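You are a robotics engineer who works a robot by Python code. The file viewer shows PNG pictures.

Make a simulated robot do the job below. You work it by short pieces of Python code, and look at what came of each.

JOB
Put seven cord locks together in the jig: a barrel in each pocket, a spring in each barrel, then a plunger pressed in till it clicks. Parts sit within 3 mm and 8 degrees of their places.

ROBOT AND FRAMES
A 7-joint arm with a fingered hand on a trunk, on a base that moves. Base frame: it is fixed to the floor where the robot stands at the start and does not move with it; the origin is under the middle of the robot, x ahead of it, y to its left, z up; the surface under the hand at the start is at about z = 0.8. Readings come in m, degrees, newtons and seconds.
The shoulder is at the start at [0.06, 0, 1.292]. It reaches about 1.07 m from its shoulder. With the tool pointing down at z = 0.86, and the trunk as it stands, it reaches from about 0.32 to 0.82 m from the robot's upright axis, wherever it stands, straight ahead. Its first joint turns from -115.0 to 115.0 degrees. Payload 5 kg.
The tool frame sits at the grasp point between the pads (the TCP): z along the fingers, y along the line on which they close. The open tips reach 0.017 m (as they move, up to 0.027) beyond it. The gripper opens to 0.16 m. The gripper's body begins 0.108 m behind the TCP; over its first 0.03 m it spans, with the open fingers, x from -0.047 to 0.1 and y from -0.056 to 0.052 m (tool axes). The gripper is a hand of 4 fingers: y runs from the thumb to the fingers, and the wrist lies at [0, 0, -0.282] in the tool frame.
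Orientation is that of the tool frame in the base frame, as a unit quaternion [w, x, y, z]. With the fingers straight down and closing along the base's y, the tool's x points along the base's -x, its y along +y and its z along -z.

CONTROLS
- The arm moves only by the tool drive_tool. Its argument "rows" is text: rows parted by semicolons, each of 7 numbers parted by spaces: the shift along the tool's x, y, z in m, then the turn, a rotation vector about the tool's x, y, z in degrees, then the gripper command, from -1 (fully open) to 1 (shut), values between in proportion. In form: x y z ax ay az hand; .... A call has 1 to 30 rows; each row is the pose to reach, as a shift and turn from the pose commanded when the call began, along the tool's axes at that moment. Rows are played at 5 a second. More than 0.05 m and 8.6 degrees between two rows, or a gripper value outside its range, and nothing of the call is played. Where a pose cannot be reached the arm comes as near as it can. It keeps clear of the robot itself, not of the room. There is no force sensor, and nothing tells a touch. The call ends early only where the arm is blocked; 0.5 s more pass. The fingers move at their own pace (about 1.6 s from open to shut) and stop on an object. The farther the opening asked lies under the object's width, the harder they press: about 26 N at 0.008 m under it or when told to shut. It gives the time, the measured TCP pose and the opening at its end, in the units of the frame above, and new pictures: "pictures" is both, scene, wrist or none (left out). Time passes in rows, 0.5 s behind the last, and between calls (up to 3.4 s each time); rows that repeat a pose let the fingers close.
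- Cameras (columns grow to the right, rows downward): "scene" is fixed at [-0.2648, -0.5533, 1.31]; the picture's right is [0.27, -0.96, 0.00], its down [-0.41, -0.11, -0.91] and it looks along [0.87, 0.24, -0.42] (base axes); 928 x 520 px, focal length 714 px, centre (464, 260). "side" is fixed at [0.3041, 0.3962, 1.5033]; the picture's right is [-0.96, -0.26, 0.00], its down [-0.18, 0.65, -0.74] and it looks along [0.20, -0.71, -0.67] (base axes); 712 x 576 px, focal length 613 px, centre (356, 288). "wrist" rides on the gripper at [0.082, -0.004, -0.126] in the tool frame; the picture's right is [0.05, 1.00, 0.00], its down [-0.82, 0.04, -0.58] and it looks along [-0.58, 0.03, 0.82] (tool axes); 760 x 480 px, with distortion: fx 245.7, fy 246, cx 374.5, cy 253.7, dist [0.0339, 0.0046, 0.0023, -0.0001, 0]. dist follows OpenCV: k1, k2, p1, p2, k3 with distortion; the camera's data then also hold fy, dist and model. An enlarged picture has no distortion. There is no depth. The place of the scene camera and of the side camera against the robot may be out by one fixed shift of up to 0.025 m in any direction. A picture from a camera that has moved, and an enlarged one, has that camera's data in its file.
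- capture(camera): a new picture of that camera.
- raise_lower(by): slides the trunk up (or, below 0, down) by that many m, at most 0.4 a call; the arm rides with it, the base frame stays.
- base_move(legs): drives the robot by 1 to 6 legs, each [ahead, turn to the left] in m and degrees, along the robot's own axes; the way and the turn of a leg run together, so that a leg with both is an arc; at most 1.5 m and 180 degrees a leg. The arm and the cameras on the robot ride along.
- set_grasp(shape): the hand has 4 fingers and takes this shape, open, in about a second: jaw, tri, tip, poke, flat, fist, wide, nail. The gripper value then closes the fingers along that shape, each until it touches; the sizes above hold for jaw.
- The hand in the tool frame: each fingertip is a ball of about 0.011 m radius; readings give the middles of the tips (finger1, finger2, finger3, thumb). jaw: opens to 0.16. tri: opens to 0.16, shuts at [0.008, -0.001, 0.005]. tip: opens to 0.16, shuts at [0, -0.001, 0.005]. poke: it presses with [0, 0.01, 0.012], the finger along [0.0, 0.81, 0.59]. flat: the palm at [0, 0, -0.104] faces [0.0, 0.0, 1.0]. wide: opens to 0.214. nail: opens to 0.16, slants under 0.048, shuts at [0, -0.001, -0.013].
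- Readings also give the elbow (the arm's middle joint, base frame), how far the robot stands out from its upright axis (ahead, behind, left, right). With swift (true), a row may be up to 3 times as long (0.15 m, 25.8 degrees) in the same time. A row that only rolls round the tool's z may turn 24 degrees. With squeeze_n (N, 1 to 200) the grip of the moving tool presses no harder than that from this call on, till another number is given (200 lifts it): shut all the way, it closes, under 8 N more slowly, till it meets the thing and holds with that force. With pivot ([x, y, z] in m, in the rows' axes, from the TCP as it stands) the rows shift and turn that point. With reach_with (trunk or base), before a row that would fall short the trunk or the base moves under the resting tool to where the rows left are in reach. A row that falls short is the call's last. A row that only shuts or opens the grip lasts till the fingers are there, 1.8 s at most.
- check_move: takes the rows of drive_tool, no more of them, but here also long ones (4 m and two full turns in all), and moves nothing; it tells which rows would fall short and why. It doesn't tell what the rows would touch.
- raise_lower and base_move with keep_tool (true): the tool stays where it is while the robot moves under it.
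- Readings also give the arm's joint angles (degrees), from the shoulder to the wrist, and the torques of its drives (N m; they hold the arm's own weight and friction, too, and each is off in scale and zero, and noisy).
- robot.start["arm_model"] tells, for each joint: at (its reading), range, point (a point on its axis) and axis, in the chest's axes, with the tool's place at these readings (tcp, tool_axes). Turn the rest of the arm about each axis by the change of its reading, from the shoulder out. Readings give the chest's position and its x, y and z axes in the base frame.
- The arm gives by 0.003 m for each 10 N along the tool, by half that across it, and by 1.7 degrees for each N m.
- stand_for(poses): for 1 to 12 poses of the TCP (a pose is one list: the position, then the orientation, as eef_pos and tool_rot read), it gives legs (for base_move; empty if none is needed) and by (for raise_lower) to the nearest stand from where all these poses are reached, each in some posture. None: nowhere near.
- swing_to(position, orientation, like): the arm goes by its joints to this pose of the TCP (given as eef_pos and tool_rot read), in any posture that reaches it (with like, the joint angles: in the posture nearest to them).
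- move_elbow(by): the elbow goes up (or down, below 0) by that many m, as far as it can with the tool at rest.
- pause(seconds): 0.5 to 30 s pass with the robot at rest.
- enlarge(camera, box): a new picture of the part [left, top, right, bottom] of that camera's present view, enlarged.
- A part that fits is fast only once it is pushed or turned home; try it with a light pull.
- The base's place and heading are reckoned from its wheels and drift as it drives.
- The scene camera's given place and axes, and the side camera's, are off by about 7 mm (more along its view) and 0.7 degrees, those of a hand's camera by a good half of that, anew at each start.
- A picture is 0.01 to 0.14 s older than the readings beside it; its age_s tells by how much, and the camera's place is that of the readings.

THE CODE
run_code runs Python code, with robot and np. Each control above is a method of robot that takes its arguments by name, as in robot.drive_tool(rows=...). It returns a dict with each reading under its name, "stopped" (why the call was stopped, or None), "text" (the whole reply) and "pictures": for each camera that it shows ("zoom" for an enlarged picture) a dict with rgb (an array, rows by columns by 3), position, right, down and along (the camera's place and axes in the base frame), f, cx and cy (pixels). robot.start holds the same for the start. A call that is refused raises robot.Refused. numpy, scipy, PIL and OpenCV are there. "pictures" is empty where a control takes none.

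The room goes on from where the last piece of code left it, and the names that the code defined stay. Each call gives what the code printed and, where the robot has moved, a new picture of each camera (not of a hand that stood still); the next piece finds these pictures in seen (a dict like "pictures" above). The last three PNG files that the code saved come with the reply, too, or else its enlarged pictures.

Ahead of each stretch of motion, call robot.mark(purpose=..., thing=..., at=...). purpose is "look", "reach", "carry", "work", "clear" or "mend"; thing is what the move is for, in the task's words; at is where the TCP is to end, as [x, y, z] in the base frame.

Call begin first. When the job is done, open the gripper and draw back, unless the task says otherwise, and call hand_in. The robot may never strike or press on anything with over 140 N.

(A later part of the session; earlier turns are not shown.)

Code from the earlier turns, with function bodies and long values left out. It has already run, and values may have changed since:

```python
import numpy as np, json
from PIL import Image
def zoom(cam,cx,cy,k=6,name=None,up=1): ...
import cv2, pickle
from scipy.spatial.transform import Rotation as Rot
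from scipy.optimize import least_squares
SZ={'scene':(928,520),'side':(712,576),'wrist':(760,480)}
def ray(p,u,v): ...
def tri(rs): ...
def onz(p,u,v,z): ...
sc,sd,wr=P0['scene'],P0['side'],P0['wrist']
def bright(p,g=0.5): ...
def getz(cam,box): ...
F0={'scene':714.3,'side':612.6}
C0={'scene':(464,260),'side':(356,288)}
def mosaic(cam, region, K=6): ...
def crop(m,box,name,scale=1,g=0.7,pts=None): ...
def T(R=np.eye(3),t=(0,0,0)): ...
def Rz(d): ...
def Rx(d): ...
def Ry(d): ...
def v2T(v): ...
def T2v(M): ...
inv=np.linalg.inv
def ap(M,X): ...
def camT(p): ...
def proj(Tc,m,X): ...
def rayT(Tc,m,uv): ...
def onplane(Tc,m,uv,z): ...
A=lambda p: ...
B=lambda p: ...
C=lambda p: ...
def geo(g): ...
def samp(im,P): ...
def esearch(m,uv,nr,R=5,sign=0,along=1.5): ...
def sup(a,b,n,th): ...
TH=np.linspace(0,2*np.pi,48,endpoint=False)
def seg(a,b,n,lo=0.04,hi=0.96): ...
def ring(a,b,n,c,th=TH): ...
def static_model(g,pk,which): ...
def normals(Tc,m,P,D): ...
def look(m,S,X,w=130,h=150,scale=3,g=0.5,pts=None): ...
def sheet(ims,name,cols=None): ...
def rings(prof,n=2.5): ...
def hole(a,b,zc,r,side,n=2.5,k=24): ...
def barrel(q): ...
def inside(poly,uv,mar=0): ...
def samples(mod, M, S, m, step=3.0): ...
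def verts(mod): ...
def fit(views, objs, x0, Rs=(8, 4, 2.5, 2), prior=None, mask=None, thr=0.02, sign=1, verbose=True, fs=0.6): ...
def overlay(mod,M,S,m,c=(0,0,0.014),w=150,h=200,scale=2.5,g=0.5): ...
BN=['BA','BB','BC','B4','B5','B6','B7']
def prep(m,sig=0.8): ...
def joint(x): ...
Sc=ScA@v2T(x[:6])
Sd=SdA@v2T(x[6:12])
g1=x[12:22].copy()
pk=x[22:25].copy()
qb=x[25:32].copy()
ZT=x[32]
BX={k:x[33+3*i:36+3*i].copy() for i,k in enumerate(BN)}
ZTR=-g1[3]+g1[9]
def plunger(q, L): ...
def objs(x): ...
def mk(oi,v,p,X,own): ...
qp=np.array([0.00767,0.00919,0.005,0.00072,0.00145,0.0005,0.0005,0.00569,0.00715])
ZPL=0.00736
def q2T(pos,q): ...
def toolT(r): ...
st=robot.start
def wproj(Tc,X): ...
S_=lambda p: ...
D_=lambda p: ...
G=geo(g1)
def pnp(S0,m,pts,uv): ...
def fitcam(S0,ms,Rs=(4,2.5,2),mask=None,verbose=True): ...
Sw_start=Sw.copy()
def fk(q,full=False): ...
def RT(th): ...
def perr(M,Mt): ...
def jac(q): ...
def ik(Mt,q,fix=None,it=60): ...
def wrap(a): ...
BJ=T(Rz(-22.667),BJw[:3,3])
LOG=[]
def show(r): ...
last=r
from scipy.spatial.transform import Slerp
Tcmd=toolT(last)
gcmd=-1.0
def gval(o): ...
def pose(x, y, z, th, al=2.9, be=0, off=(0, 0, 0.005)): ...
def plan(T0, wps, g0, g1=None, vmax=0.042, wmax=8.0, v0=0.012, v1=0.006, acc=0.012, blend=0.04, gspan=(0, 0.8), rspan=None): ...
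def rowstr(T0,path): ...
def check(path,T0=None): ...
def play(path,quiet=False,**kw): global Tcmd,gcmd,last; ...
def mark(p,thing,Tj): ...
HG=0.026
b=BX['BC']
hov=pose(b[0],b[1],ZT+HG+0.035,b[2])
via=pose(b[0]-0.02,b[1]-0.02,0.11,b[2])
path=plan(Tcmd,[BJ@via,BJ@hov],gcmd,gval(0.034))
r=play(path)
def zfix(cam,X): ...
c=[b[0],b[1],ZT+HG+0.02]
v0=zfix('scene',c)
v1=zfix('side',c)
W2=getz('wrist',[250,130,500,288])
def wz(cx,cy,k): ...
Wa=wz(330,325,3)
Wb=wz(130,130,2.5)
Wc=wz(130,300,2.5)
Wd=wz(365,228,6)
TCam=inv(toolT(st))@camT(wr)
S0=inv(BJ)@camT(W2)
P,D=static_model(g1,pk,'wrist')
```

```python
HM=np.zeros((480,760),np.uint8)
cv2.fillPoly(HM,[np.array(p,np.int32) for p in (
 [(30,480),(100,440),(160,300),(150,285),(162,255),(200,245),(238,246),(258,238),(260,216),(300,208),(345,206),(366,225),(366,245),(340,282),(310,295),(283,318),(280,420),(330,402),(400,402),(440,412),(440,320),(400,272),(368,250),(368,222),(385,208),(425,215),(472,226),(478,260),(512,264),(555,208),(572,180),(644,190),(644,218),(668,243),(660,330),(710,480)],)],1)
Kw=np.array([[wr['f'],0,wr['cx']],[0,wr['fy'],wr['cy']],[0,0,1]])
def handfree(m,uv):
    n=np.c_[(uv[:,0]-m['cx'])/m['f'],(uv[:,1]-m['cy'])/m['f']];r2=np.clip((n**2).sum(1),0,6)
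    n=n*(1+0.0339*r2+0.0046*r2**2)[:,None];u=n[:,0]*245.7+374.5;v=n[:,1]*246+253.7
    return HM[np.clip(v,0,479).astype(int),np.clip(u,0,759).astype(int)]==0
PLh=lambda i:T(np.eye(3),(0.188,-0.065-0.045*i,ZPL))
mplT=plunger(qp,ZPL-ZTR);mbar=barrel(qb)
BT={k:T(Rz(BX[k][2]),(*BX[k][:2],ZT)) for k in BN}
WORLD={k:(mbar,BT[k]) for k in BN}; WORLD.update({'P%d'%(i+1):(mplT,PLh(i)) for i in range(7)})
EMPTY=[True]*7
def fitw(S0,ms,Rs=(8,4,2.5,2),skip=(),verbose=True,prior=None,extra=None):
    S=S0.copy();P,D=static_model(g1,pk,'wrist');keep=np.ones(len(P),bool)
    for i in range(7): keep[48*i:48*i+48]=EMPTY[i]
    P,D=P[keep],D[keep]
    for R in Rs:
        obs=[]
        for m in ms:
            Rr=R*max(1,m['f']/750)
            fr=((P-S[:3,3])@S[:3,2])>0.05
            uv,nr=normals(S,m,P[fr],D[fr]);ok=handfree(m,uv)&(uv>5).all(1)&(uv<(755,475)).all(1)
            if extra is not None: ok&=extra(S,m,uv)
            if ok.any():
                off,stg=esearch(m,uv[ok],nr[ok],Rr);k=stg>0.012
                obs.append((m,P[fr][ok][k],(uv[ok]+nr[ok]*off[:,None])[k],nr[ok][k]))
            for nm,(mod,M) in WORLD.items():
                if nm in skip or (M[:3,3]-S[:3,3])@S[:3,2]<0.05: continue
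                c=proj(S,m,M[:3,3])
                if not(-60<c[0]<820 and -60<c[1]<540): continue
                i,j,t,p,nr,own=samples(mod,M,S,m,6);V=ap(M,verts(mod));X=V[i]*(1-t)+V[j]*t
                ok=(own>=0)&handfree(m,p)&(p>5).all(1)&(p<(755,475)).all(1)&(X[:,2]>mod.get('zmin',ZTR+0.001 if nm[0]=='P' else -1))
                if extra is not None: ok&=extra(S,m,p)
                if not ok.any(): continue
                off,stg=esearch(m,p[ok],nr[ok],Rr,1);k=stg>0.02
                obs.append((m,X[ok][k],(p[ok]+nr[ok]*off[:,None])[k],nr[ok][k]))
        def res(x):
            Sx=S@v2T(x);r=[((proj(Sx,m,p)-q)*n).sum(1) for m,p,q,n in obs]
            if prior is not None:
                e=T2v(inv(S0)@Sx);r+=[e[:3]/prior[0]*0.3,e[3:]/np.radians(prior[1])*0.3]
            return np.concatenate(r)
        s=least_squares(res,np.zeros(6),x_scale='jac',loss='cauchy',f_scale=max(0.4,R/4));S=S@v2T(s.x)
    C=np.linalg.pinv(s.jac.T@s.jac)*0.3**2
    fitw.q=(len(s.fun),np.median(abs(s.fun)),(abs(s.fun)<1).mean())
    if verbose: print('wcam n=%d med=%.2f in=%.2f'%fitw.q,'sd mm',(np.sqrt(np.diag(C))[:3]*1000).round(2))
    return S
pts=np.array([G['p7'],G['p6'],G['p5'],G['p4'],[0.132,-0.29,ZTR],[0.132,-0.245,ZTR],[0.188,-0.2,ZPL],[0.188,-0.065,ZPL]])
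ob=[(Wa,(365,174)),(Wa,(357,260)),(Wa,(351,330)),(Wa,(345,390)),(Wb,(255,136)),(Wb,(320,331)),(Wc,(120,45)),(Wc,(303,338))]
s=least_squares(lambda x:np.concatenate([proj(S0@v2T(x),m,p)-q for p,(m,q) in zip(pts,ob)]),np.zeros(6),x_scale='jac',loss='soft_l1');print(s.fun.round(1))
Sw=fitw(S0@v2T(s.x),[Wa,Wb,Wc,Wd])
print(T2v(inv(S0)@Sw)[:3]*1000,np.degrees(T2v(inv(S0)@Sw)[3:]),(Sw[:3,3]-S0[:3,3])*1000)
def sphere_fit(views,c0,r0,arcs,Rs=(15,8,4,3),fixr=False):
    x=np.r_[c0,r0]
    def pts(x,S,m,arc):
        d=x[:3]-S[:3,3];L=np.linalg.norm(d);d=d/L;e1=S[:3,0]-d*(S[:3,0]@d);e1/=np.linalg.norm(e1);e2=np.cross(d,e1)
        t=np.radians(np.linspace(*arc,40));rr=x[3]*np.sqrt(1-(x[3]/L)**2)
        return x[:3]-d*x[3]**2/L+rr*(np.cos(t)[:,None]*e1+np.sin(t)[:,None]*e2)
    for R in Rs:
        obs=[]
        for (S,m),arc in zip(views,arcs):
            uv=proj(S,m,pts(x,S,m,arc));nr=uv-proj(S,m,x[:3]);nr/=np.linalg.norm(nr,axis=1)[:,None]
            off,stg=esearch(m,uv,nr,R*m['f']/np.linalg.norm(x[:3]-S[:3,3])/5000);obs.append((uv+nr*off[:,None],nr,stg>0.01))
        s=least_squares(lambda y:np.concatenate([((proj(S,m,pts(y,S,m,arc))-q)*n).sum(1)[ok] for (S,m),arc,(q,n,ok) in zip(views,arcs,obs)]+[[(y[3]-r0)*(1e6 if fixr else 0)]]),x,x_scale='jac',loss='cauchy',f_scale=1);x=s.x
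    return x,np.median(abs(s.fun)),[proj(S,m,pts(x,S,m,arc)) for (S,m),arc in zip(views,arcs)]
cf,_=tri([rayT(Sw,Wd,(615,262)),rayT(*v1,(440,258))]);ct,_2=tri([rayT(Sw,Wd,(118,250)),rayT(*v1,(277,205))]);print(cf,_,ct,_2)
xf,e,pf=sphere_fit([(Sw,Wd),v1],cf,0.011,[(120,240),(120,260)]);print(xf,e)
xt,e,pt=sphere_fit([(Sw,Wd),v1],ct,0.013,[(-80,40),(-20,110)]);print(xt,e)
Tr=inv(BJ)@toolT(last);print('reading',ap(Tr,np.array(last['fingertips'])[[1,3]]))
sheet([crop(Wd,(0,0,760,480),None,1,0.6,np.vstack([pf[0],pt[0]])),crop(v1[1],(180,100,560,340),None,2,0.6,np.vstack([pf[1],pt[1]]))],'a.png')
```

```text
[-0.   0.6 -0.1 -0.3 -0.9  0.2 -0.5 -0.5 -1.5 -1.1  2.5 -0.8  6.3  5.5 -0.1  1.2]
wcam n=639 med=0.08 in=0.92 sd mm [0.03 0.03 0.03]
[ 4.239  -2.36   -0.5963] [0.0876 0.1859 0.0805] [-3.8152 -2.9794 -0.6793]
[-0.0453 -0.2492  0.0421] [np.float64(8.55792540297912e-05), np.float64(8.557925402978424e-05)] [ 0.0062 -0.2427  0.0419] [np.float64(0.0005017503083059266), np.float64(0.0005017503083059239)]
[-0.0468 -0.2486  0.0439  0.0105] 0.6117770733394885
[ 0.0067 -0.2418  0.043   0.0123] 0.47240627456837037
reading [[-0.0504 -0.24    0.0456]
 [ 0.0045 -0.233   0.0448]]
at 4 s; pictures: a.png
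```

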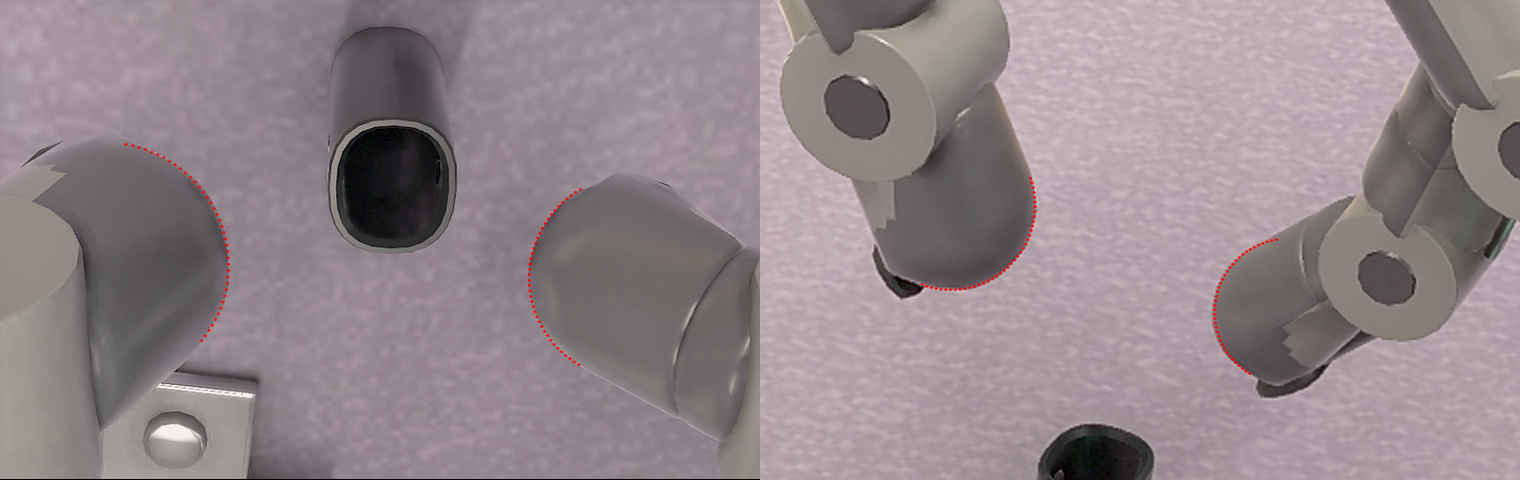

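```python
Rn=TCam[:3,:3].copy()
Rh=Sw[:3,:3]@Rn.T
u_=(xt[:3]-xf[:3]);u_/=np.linalg.norm(u_);gapc=(xf[:3]+u_*xf[3]+xt[:3]-u_*xt[3])/2
H=T(Rh,gapc-Rh@np.array([0,-0.0004,0.00465]))
TCam=inv(H)@Sw;print(TCam)
CAL=[]
def record(H,tag):
    # H: measured hand pose in the jig frame
    CAL.append(dict(tag=tag,H=H.copy(),cmd=Tcmd.copy(),r={k:v for k,v in last.items() if k not in('pictures','text')}))
    e=perr(inv(BJ)@Tcmd,H);e2=perr(inv(BJ)@toolT(last),H)
    print(tag,'meas-cmd mm',(e[:3]*1000).round(2),'deg',np.degrees(e[3:]).round(2),'| meas-read',(e2[:3]*1000).round(2),np.degrees(e2[3:]).round(2))
    return e
Hs=Sw_start@inv(TCam);print('start',perr(inv(BJ)@toolT(st),Hs)*1000)
e=record(H,'hovBC')
def shift_BJ(H):
    # shift the jig frame so that the present command maps on the measured hand place
    global BJ
    BJ=T(BJ[:3,:3],Tcmd[:3,3]-BJ[:3,:3]@H[:3,3])
shift_BJ(H);print(BJ)
OFF=(0,-0.0004,0.005)
gp=pose(b[0],b[1],ZT+HG,b[2],off=OFF);mid=pose(b[0],b[1],ZT+HG+0.02,b[2],off=OFF)
path=plan(Tcmd,[BJ@mid,BJ@gp],gcmd,gval(0.027),v0=0.006,v1=0.004,acc=0.006,blend=0.01);print(len(path))
r=play(path)
def wset(): return [wz(365,228,6),wz(345,325,3),wz(130,130,2.5)]
def Hguess(): return inv(BJ)@Tcmd
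ws=wset();Sw=fitw(Hguess()@TCam,ws);H=Sw@inv(TCam);e=record(H,'graspBC')
print('barrel in hand',ap(inv(H),[b[0],b[1],ZT+HG])*1000,last['fingertips'])
v1=zfix('side',gp[:3,3])
sheet([bright(ws[0],0.6),bright(v1[1],0.6)],'a.png')
```

```text
[[ 0.0536 -0.8145 -0.5776  0.0778]
 [ 0.9986  0.0436  0.0312  0.0012]
 [-0.0002 -0.5785  0.8157 -0.1266]
 [ 0.      0.      0.      1.    ]]
start [ 1.5631 -7.2735 -0.4265  0.2478  2.3911 -0.0007]
hovBC meas-cmd mm [ 2.85 -6.55 -0.14] deg [0.05 0.15 0.03] | meas-read [ 3.11 -8.67 -1.78] [-0.03  0.08  0.  ]
[[ 0.9228  0.3854  0.      0.4767]
 [-0.3854  0.9228 -0.     -0.2871]
 [-0.      0.      1.      0.8176]
 [ 0.      0.      0.      1.    ]]
4
t=5.5 rows=4 err mm [0.1 1.5 0.2] deg [0.18 0.01 0.03] open 0.0262 q [54.8, 62.8, -4.1, 87.3, -6.1, 37.5, 126.2] chest [0.0001, -0.0008, 1.2916]
wcam n=290 med=0.07 in=0.97 sd mm [0.1  0.03 0.07]
graspBC meas-cmd mm [-1.48  0.24 -0.73] deg [ 0.08  0.03 -0.01] | meas-read [-1.6  -1.22 -0.91] [-0.09  0.02 -0.04]
barrel in hand [ 0.4285 -1.8006  4.1931] [[0.0305, 0.1207, -0.0122], [-0.0001, 0.0224, 0.0062], [-0.0295, 0.1209, -0.0122], [0.0001, -0.0258, 0.004]]
at 6 s; pictures: scene, wrist, side, a.png
```

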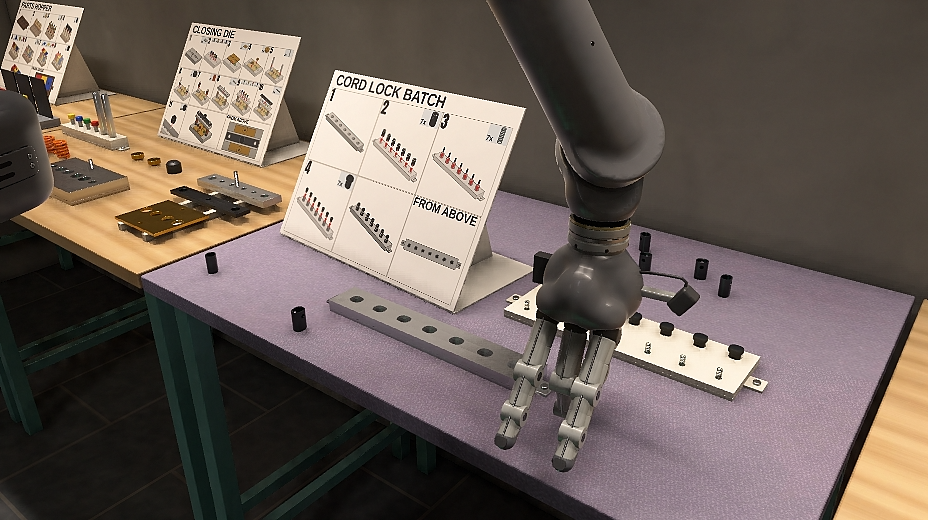

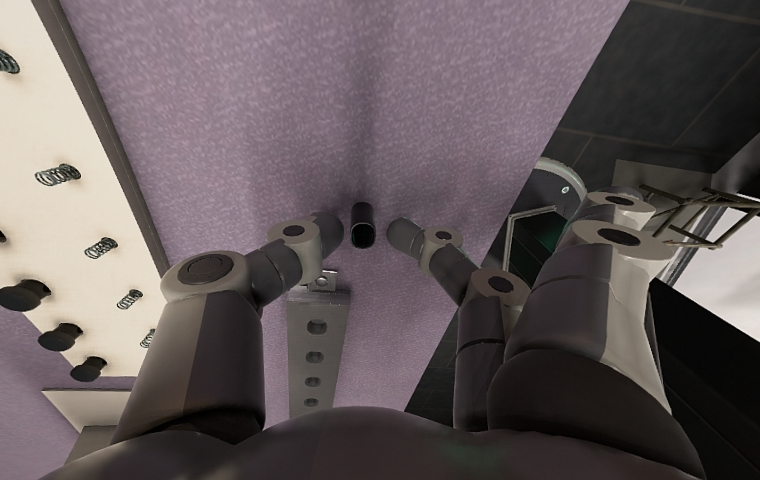

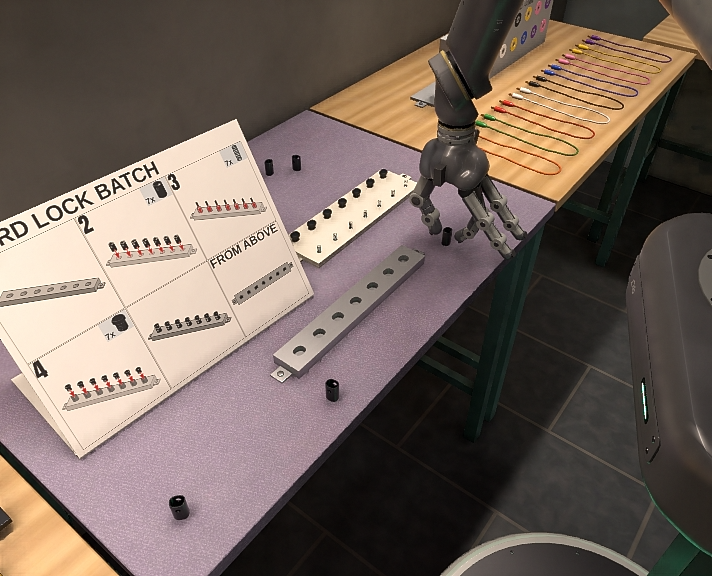

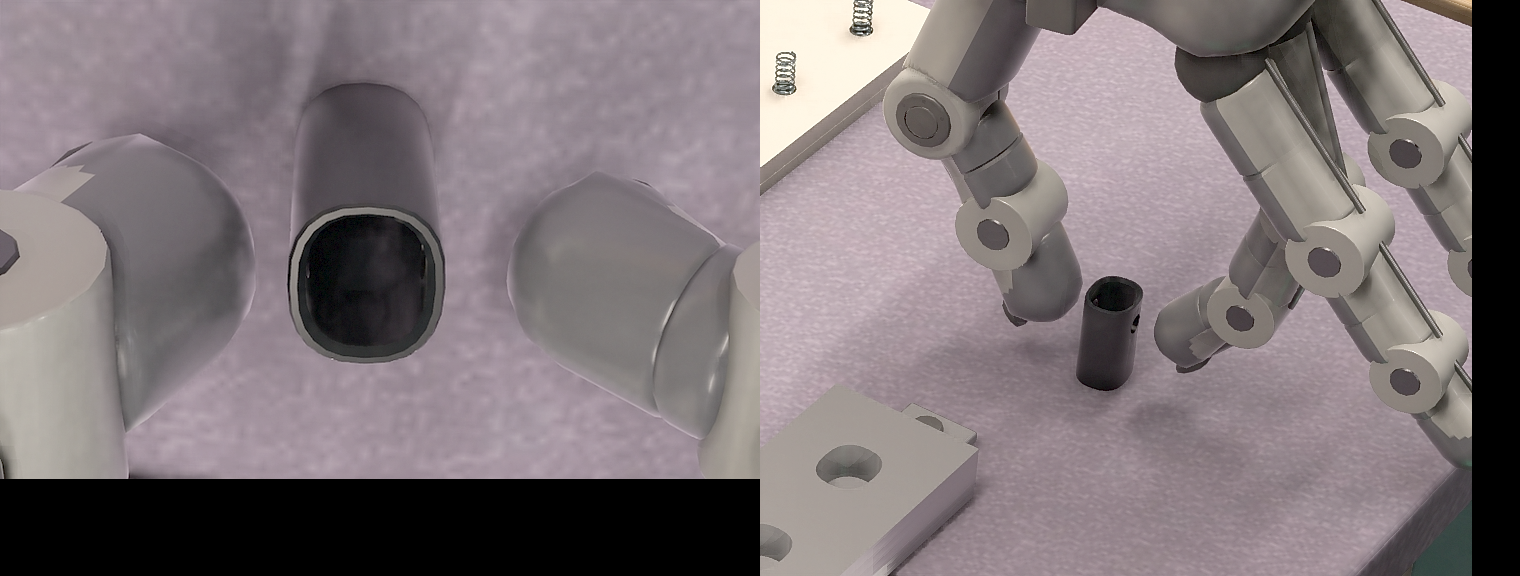

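```python
Image.fromarray((255*np.clip(Wd['rgb'][100:270,310:480]/60.,0,1)**0.7).astype(np.uint8)).resize((680,680),Image.BICUBIC).save('b.png')
shift_BJ(H)
r=play([(BJ@gp,gval(0.021))]*2)
ws=wset();Sw=fitw(Hguess()@TCam,ws);H=Sw@inv(TCam);e=record(H,'graspBC2')
print('barrel in hand',ap(inv(H),[b[0],b[1],ZT+HG])*1000,last['fingertips'])
sheet([bright(ws[0],0.6)],'a.png')
```

```text
t=6.4 rows=2 err mm [-0.2  0.6  0. ] deg [0.08 0.07 0.03] open 0.0211 q [54.7, 62.8, -4.2, 87.1, -6.1, 37.7, 126.2] chest [0.0001, -0.0009, 1.2916]
wcam n=284 med=0.09 in=0.93 sd mm [0.11 0.04 0.1 ]
graspBC2 meas-cmd mm [ 0.01 -0.4   0.88] deg [-0.02  0.18 -0.03] | meas-read [ 0.24 -0.95  0.83] [-0.1   0.11 -0.06]
barrel in hand [-0.4001 -0.4996  5.8736] [[0.0301, 0.119, -0.0085], [0.0002, 0.0159, 0.0037], [-0.0299, 0.1186, -0.0085], [-0.0005, -0.0213, 0.0025]]
at 6 s; pictures: scene, wrist, side, b.png, a.png
```

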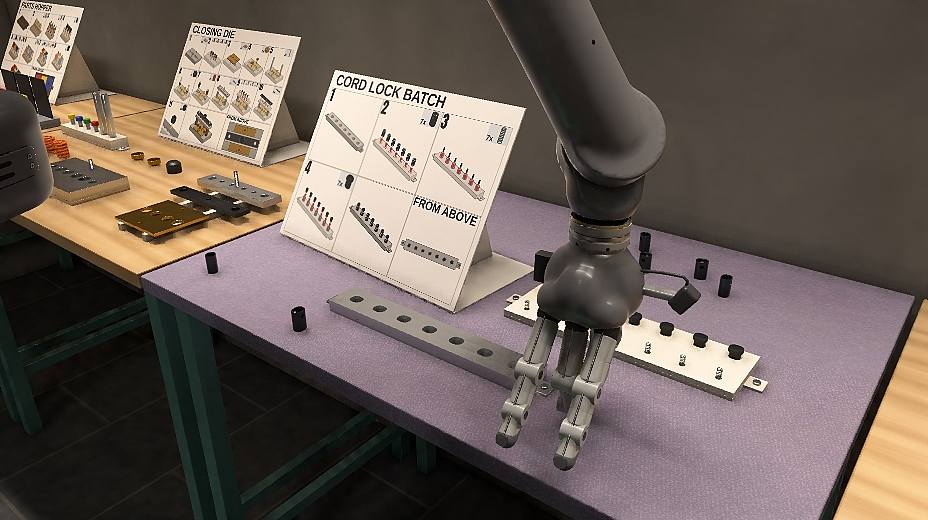

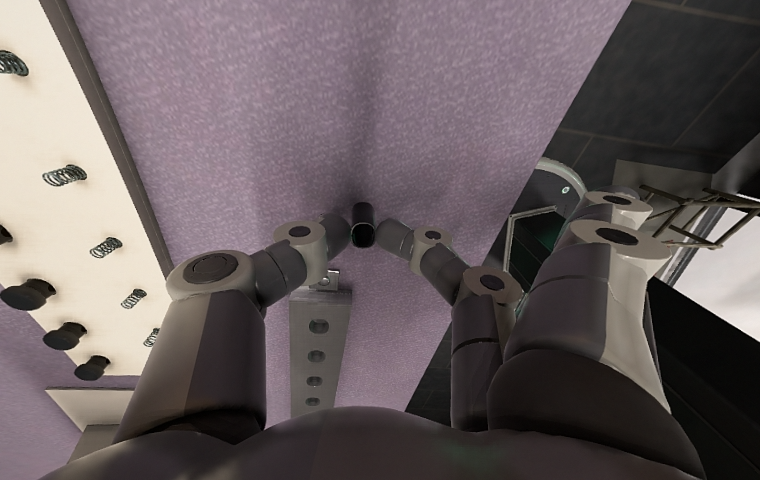

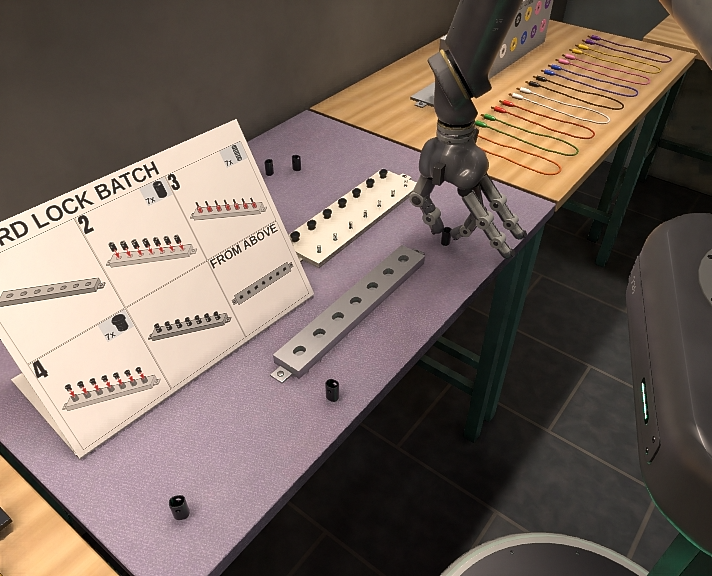

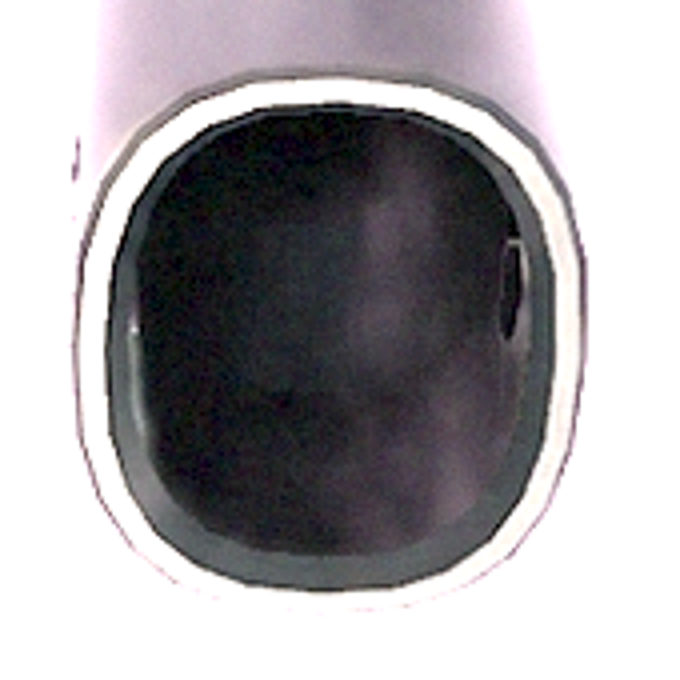

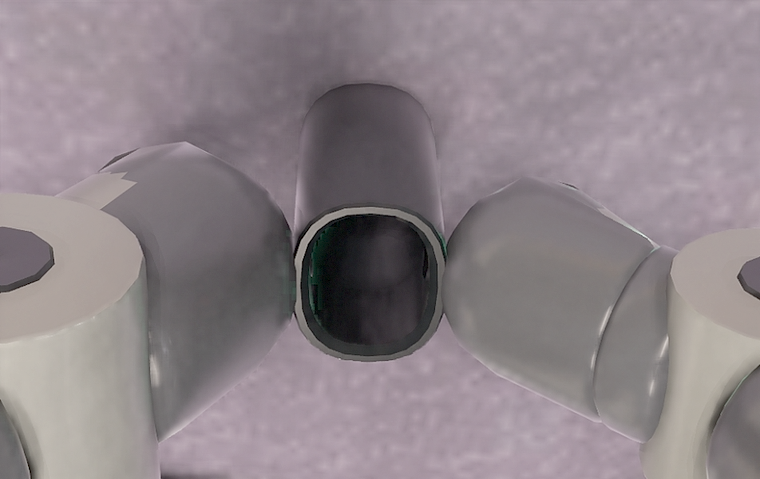

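```python
rr=robot.capture(camera='wrist');print(rr['text']);print(last['text'])
ws=wset();Sw=fitw(Hguess()@TCam,ws,skip=('BC',));H=Sw@inv(TCam);e=record(H,'graspBC2')
v1=zfix('side',gp[:3,3])
def fitpart(mod,M0,views,mask=None,Rs=(6,4,2.5,2),sd=(0.003,6),verbose=True,thr=0.015):
    pr=lambda y:np.r_[y[:3]/sd[0],y[3:]/np.radians(sd[1])]*0.5
    x=fit(views,lambda x:[(mod,M0@v2T(x),range(len(views)))],np.zeros(6),Rs=Rs,prior=pr,mask=mask,verbose=verbose,thr=thr)
    return M0@v2T(x)
def eul(M): return Rot.from_matrix(M[:3,:3]).as_euler('xyz',degrees=True)
ws[0]['rs']=1.5
Mb=fitpart(mbar,BT['BC'],[(Sw,ws[0]),v1]);print(Mb[:3,3]*1000,eul(Mb),BT['BC'][:3,3]*1000,eul(BT['BC']))
sheet([overlay(mbar,Mb,Sw,ws[0],w=400,h=360,scale=1.5),overlay(mbar,Mb,*v1,w=240,h=200,scale=3)],'a.png')
```

```text
taken
clock: 6.4
eef_pos: [0.3635, -0.4983, 0.8317]
tool_rot: [-0.015, -0.604, 0.796, 0.021]
opening: 0.0211
shape: tip
fingertips: [[0.0301, 0.119, -0.0085], [0.0002, 0.0159, 0.0037], [-0.0299, 0.1186, -0.0085], [-0.0005, -0.0213, 0.0025]]
joint angles: [54.7, 62.8, -4.2, 87.1, -6.1, 37.7, 126.2]
joint torques: [0.13, -27.53, -0.12, -7.3, -0.42, 0.12, -0.08]
elbow: [0.2673, -0.2951, 1.4292]
joints allow a turn about the tool's z of: [100.0, -330.0]
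trunk travel left (down, up): [-0.901, 0.089]
robot x, y, heading: [0.0022, 0.0, -0.1]
stands out: [0.445, 0.302, 0.345, 0.607]
chest position: [0.0001, -0.0009, 1.2916]
chest axes: [[1.0, 0.0, 0.0], [0.0, 1.0, 0.0001], [0.0, -0.0001, 1.0]]
wcam n=257 med=0.06 in=1.00 sd mm [0.13 0.05 0.16]
graspBC2 meas-cmd mm [ 0.07 -0.33  0.65] deg [ 0.03  0.12 -0.01] | meas-read [ 0.3  -0.89  0.61] [-0.05  0.05 -0.04]
fit [(0, 0, 208, 0.4, 0.68), (0, 1, 94, 0.14, 0.95)]
[ -23.1937 -238.8686  -17.7007] [-0.478   0.3775  7.5988] [ -24.1816 -238.8006  -17.7021] [0.     0.     7.0164]
at 6 s; pictures: a.png
```

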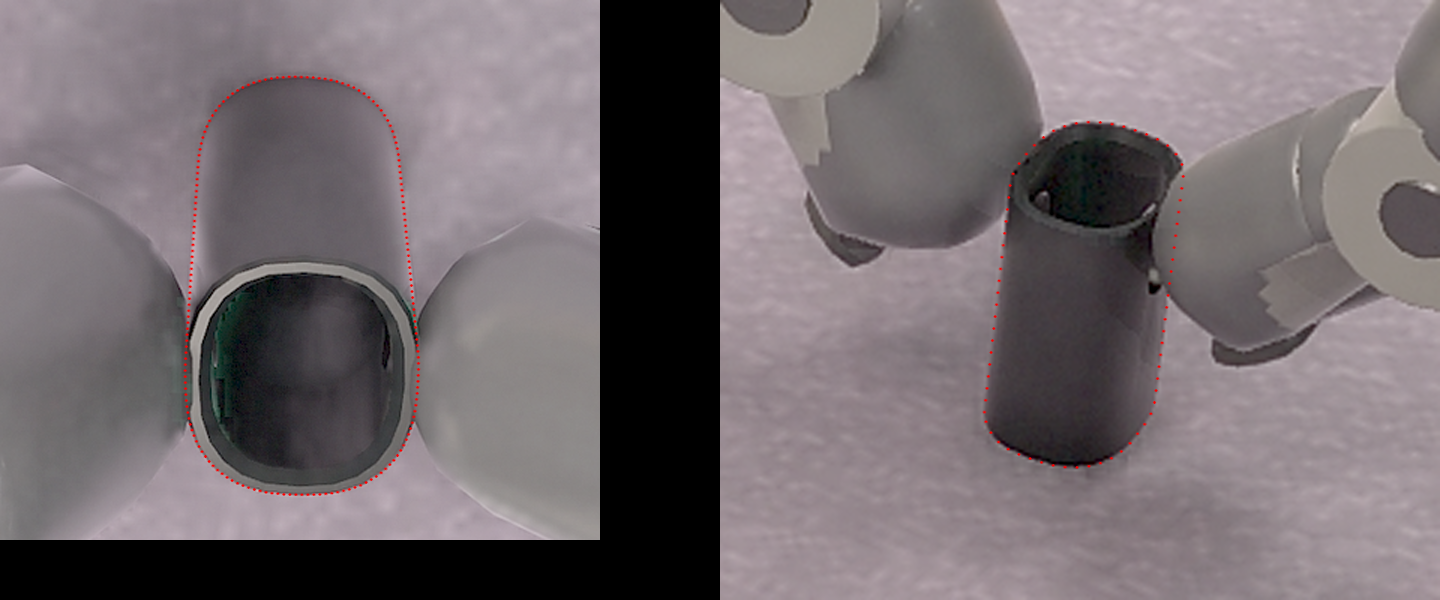

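```python
r=play([(Tcmd,1.0)],squeeze_n=12);print(r['fingertips'])
mark('carry','barrel',pose(0,0.045,-0.012+HG,0,off=OFF))
up=T(np.eye(3),(0,0,0.03))@Tcmd
r=play(plan(Tcmd,[up],1.0,v0=0.006,v1=0.008,acc=0.006));print(r['fingertips'])
del WORLD['BC']
ws=wset();Sw=fitw(Hguess()@TCam,ws);H=Sw@inv(TCam);e=record(H,'liftBC')
v1=zfix('side',H[:3,3]+(0,0,-0.015));ws[0]['rs']=1.5
Mb=fitpart(mbar,T(np.eye(3),(0,0,0.0305))@Mb,[(Sw,ws[0]),v1],Rs=(10,6,4,2.5,2));print(Mb[:3,3]*1000,eul(Mb))
sheet([overlay(mbar,Mb,Sw,ws[0],w=400,h=360,scale=1.5),overlay(mbar,Mb,*v1,w=240,h=200,scale=3)],'a.png')
```

```text
t=7.1 rows=1 err mm [-0.2  0.6  0. ] deg [0.18 0.01 0.03] open 0.0174 q [54.7, 62.8, -4.2, 87.1, -6.1, 37.7, 126.2] chest [0.0002, -0.0009, 1.2916]
[[0.0294, 0.1095, -0.0021], [0.0, 0.0141, 0.005], [-0.03, 0.1094, -0.0022], [-0.0004, -0.0194, 0.0036]]
t=8.1 rows=3 err mm [-0.9  0.8  0.9] deg [0.08 0.07 0.03] open 0.017 q [54.3, 59.1, -4.7, 89.1, -6.2, 39.6, 125.2] chest [0.0001, -0.0007, 1.2916]
[[0.0308, 0.1025, 0.0016], [-0.0004, 0.0144, 0.0048], [-0.0304, 0.1032, 0.0019], [-0.0001, -0.0196, 0.0042]]
wcam n=376 med=0.07 in=0.94 sd mm [0.04 0.05 0.04]
liftBC meas-cmd mm [-0.51 -0.11  0.69] deg [ 0.01  0.01 -0.01] | meas-read [ 0.37 -0.93 -0.25] [-0.07 -0.06 -0.04]
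fit [(0, 0, 162, 0.28, 0.84), (0, 1, 81, 0.13, 0.98)]
[ -23.5218 -238.6446   12.3752] [-0.2555 -0.4189  9.0104]
at 8 s; pictures: scene, wrist, side, a.png
```

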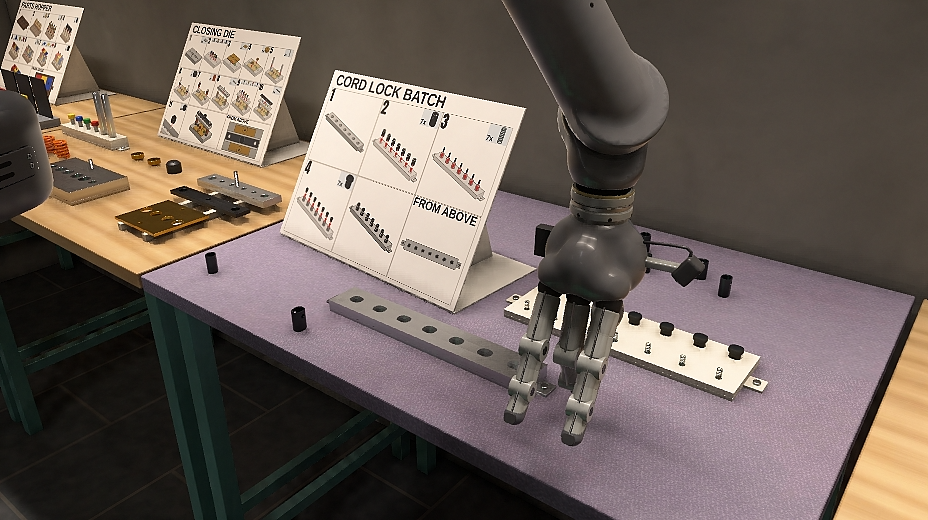

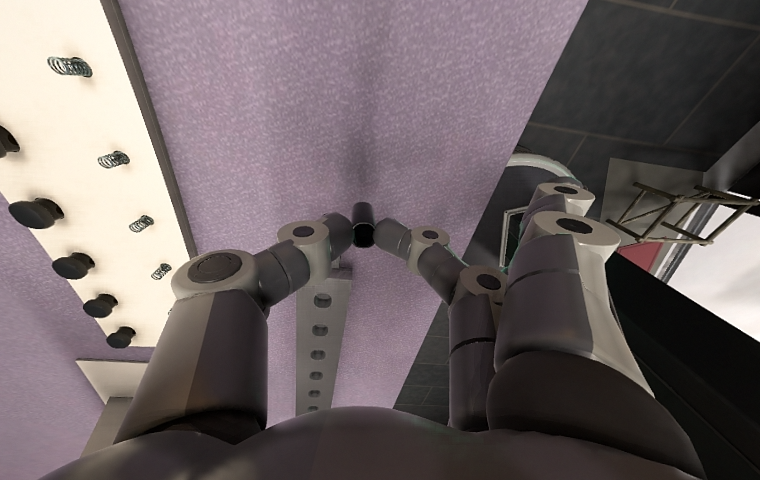

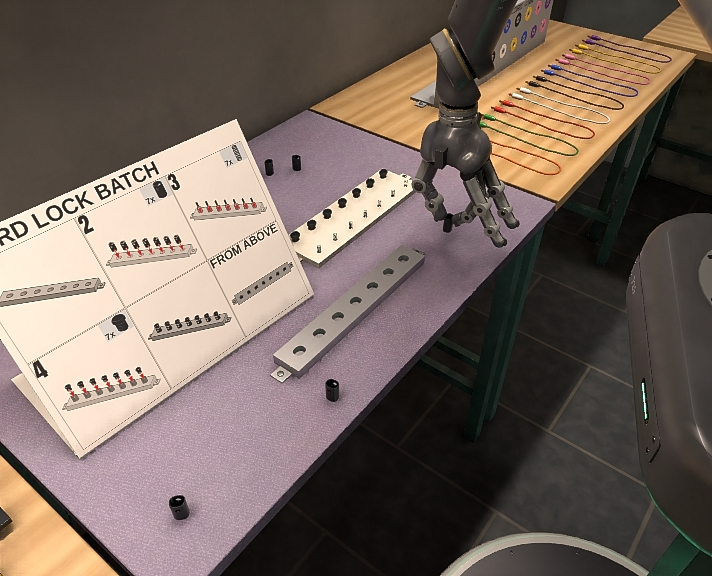

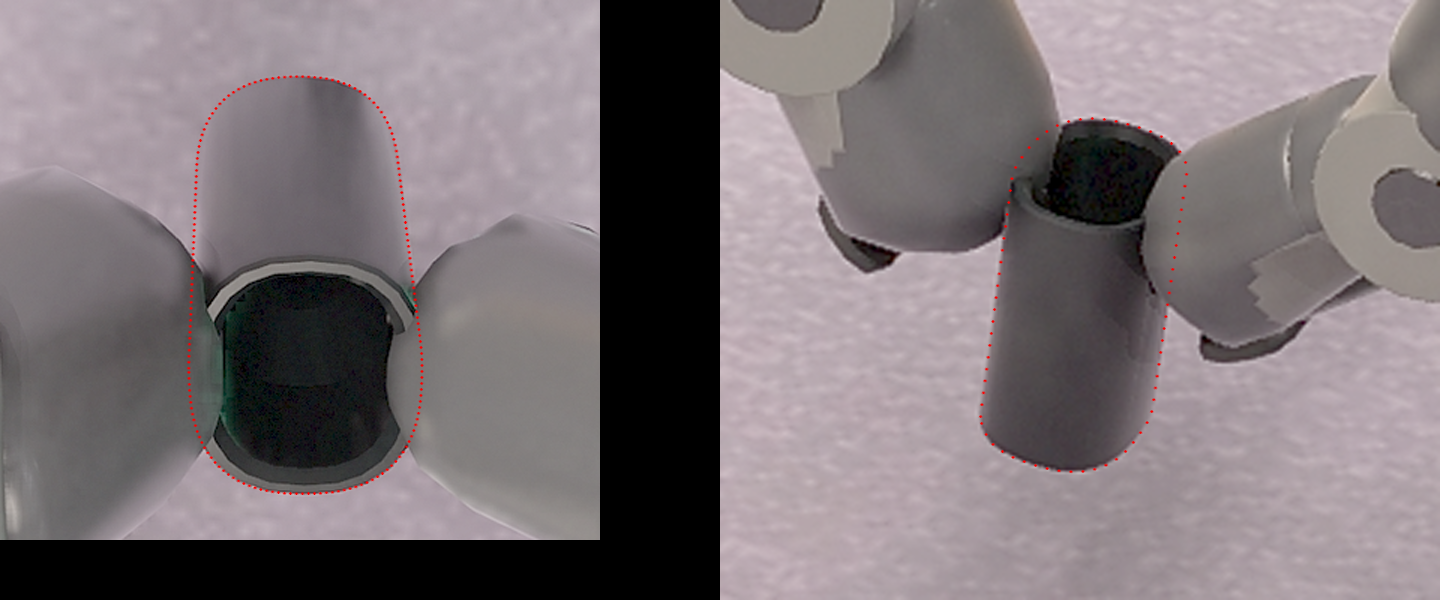

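```python
def barrel2(q):
    m=barrel(q);m['loops'].append((sup(0.0069,0.0084,2.5,TH)+(0,0,q[2]),np.array([0,0,1.])));return m
mbar2=barrel2(qb)
def finger_caps(H,r=None):
    ft=np.array((r or last)['fingertips']);f,t=ft[1],ft[3];caps=[]
    caps.append((f,f+(0,0.018,-0.016),0.0115));caps.append((f+(0,0.018,-0.016),f+(0,0.036,-0.046),0.0135));caps.append((f+(0,0.036,-0.046),np.array([0,0.035,-0.108]),0.014))
    caps.append((t,t+(0,-0.008,-0.022),0.013));caps.append((t+(0,-0.008,-0.022),t+(0,-0.025,-0.055),0.016));caps.append((t+(0,-0.025,-0.055),np.array([0,-0.035,-0.108]),0.018))
    for k in(0,2): caps.append((ft[k],np.array([ft[k][0],0.045,-0.108]),0.016))
    return [(ap(H,a),ap(H,b_),r_) for a,b_,r_ in caps]
def unoccl(S,X,caps,mar=0.0007):
    o=S[:3,3];d=X-o;L=np.linalg.norm(d,axis=1);d=d/L[:,None];ok=np.ones(len(X),bool)
    for a,b_,r_ in caps:
        for t in np.linspace(0,1,7):
            c=a+(b_-a)*t-o;s=np.clip(d@c,0,L+0.002);ok&=np.linalg.norm(c-d*s[:,None],axis=1)>r_+mar
    return ok
def held(mod,M0,H,Sw,w0,cams=('side','scene'),zmin=-1,Rs=(10,6,4,2.5,2),c=(0,0,0.012),sd=(0.003,6),name='a.png'):
    w0['rs']=1.5;views=[(Sw,w0)]+[zfix(cm,ap(M0,np.array(c))) for cm in cams];caps=finger_caps(H)
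    mk=lambda oi,v,p,X,own:unoccl(views[v][0],X,caps)&(X[:,2]>zmin)
    M=fitpart(mod,M0,views,mask=mk,Rs=Rs,sd=sd);ims=[]
    for v,(S,m) in enumerate(views):
        o=[o for o in fit.obs if o[1]==v][0];V=ap(M,verts(mod));pts=proj(S,m,V[o[2]]*(1-o[4])+V[o[3]]*o[4])
        ims.append(look(m,S,ap(M,np.array(c)),*((340,360,1.5) if v==0 else (170,180,3) if m['f']<4000 else (204,216,2.5)),0.55,pts=pts))
    if name: sheet(ims,name)
    held.views=views;held.ims=ims
    print('part mm',(M[:3,3]*1000).round(2),'deg',eul(M).round(2));return M
Mb=held(mbar2,Mb,H,Sw,ws[0],cams=('side',),Rs=(3,2,2),name=None)
Mh=inv(H)@Mb;shift_BJ(H)
PK=lambda i,z:T(np.eye(3),(0,0.045*(4-i),z))
tgt=PK(3,0.004)@inv(Mh);print(tgt,eul(inv(pose(0,0,0,0))@tgt))
w1=T(np.eye(3),(0.006,0.04,0.015))@H; w2=T(np.eye(3),(0,0,0.024))@tgt
path=plan(Tcmd,[BJ@w1,BJ@w2,BJ@tgt],1.0,v1=0.004,acc=0.009,blend=0.025);print(len(path),check(path)[:30])
r=play(path);print(r['fingertips'])
ws=wset();Sw=fitw(Hguess()@TCam,ws,Rs=(12,8,4,2.5,2));H=Sw@inv(TCam);e=record(H,'hovp3')
Mb=held(mbar2,H@Mh,H,Sw,ws[0])
```

```text
fit [(0, 0, 155, 0.27, 0.9), (0, 1, 82, 0.19, 0.89)]
part mm [ -23.49 -238.65   12.42] deg [-0.17 -0.59  7.72]
[[-0.0125 -0.9981 -0.061  -0.0011]
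 [-0.9999  0.0123  0.0037  0.0448]
 [-0.0029  0.0611 -0.9981  0.0356]
 [ 0.      0.      0.      1.    ]] [-0.6003 -0.2043  0.705 ]
11 every row is in reach
fingerti
t=10.8 rows=11 err mm [-1.1  1.5  0.5] deg [0.27 0.06 0.53] open 0.0169 q [21.2, 54.7, -9.8, 104.5, 11.1, 30.2, 150.9] chest [-0.001, -0.0001, 1.2922]
[[0.0308, 0.1025, 0.0016], [-0.0004, 0.0144, 0.0048], [-0.0304, 0.1032, 0.0019], [-0.0001, -0.0196, 0.0042]]
wcam n=187 med=0.11 in=0.97 sd mm [0.23 0.09 0.04]
hovp3 meas-cmd mm [ 0.24 -0.24 -0.53] deg [0.08 0.12 0.28] | meas-read [ 1.31 -1.79 -1.08] [-0.19  0.06 -0.25]
fit [(0, 0, 157, 0.38, 0.92), (0, 1, 73, 0.13, 0.74), (0, 2, 92, 0.35, 0.93)]
part mm [ 0.28 44.82  3.41] deg [-0.01 -0.13 -1.22]
at 11 s; pictures: scene, wrist, side, a.png
```

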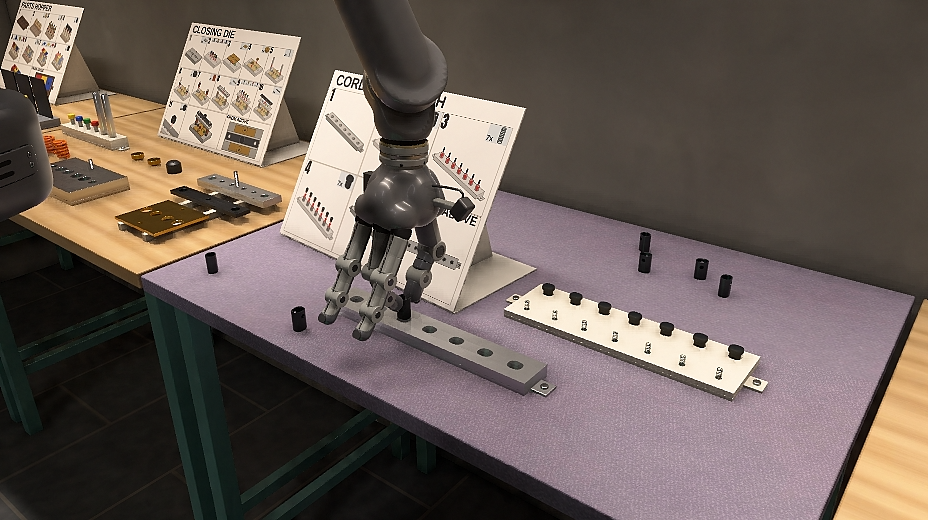

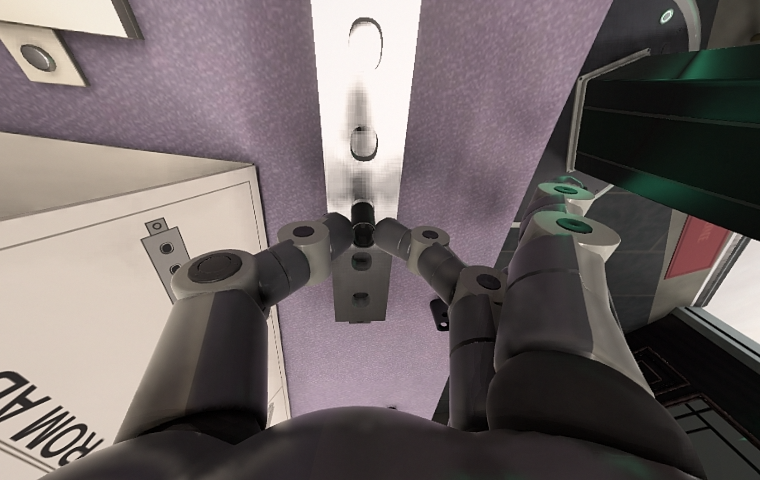

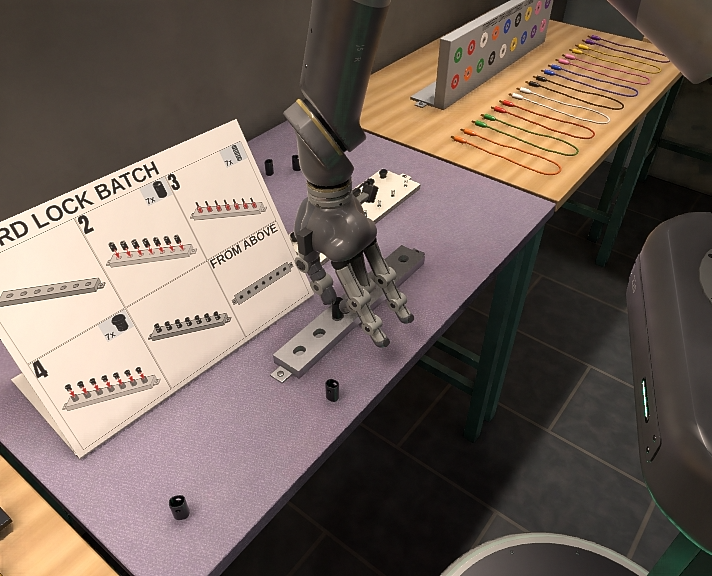

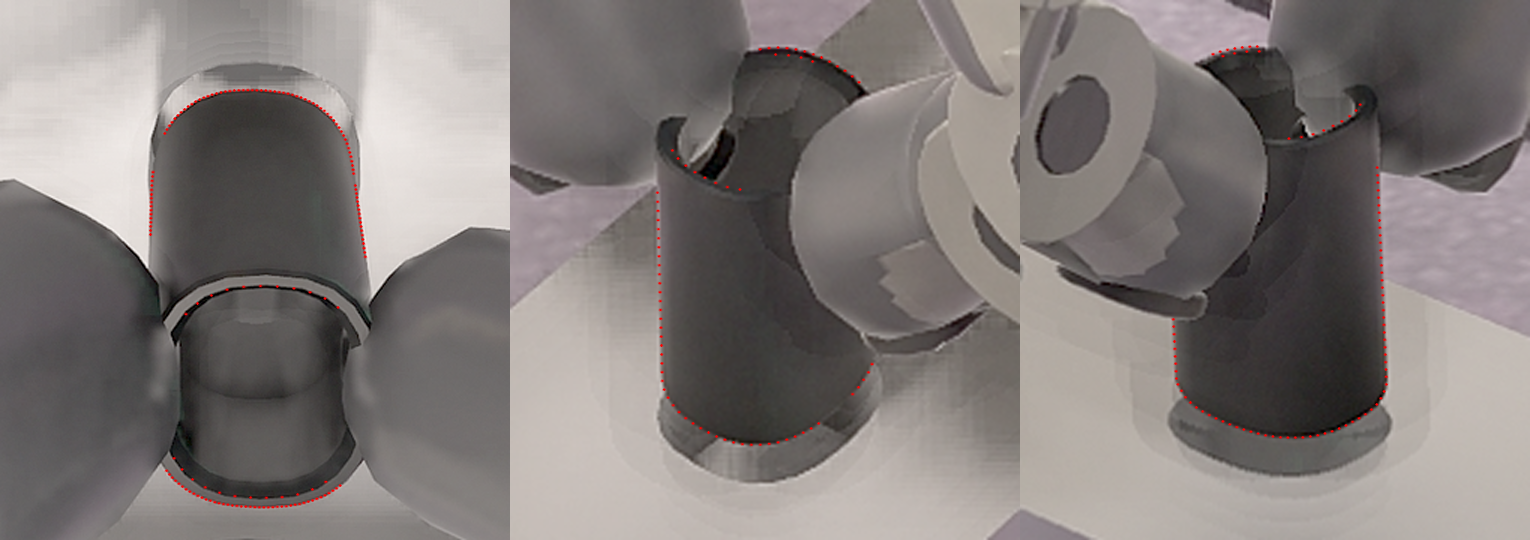

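```python
Mh=inv(H)@Mb;shift_BJ(H)
def line(T0,T1,fr,g): 
    S=Slerp([0,1],Rot.from_matrix([T0[:3,:3],T1[:3,:3]]));return [(T(S(f).as_matrix(),T0[:3,3]+(T1[:3,3]-T0[:3,3])*f),g) for f in fr]
def insertion(Mh,i,zs,g=1.0,R=None):
    return [(BJ@PK(i,z)@inv(Mh),g) for z in zs]
r=play(insertion(Mh,3,[0.0015,-0.001,-0.005,-0.0095,-0.0123]));print(r['fingertips'])
def wsetj(): return [wz(365,228,6),wz(365,290,4),wz(365,100,2.5)]
EMPTY[2]=False
ws=wsetj();Sw=fitw(Hguess()@TCam,ws);H=Sw@inv(TCam);e=record(H,'inp3')
Mb=held(mbar2,H@Mh,H,Sw,ws[0],zmin=0.001,c=(0,0,0.02))
```

```text
t=12.1 rows=5 err mm [0.2 1.2 2. ] deg [ 0.21 -0.19 -0.08] open 0.0169 q [21.6, 56.8, -9.3, 103.5, 11.6, 29.0, 150.1] chest [-0.0009, 0.0002, 1.2922]
[[0.0308, 0.1025, 0.0016], [-0.0004, 0.0144, 0.0048], [-0.0304, 0.1032, 0.0019], [-0.0001, -0.0196, 0.0042]]
wcam n=297 med=0.14 in=0.97 sd mm [0.13 0.05 0.02]
inp3 meas-cmd mm [ 0.59 -0.42  0.39] deg [ 0.07 -0.04 -0.23] | meas-read [ 0.4  -1.61 -1.57] [-0.13  0.15 -0.15]
fit [(0, 0, 70, 0.22, 1.0), (0, 1, 35, 0.25, 0.8), (0, 2, 34, 0.35, 0.88)]
part mm [  0.32  44.67 -11.64] deg [ 0.22  0.43 -0.68]
at 12 s; pictures: scene, wrist, side, a.png
```

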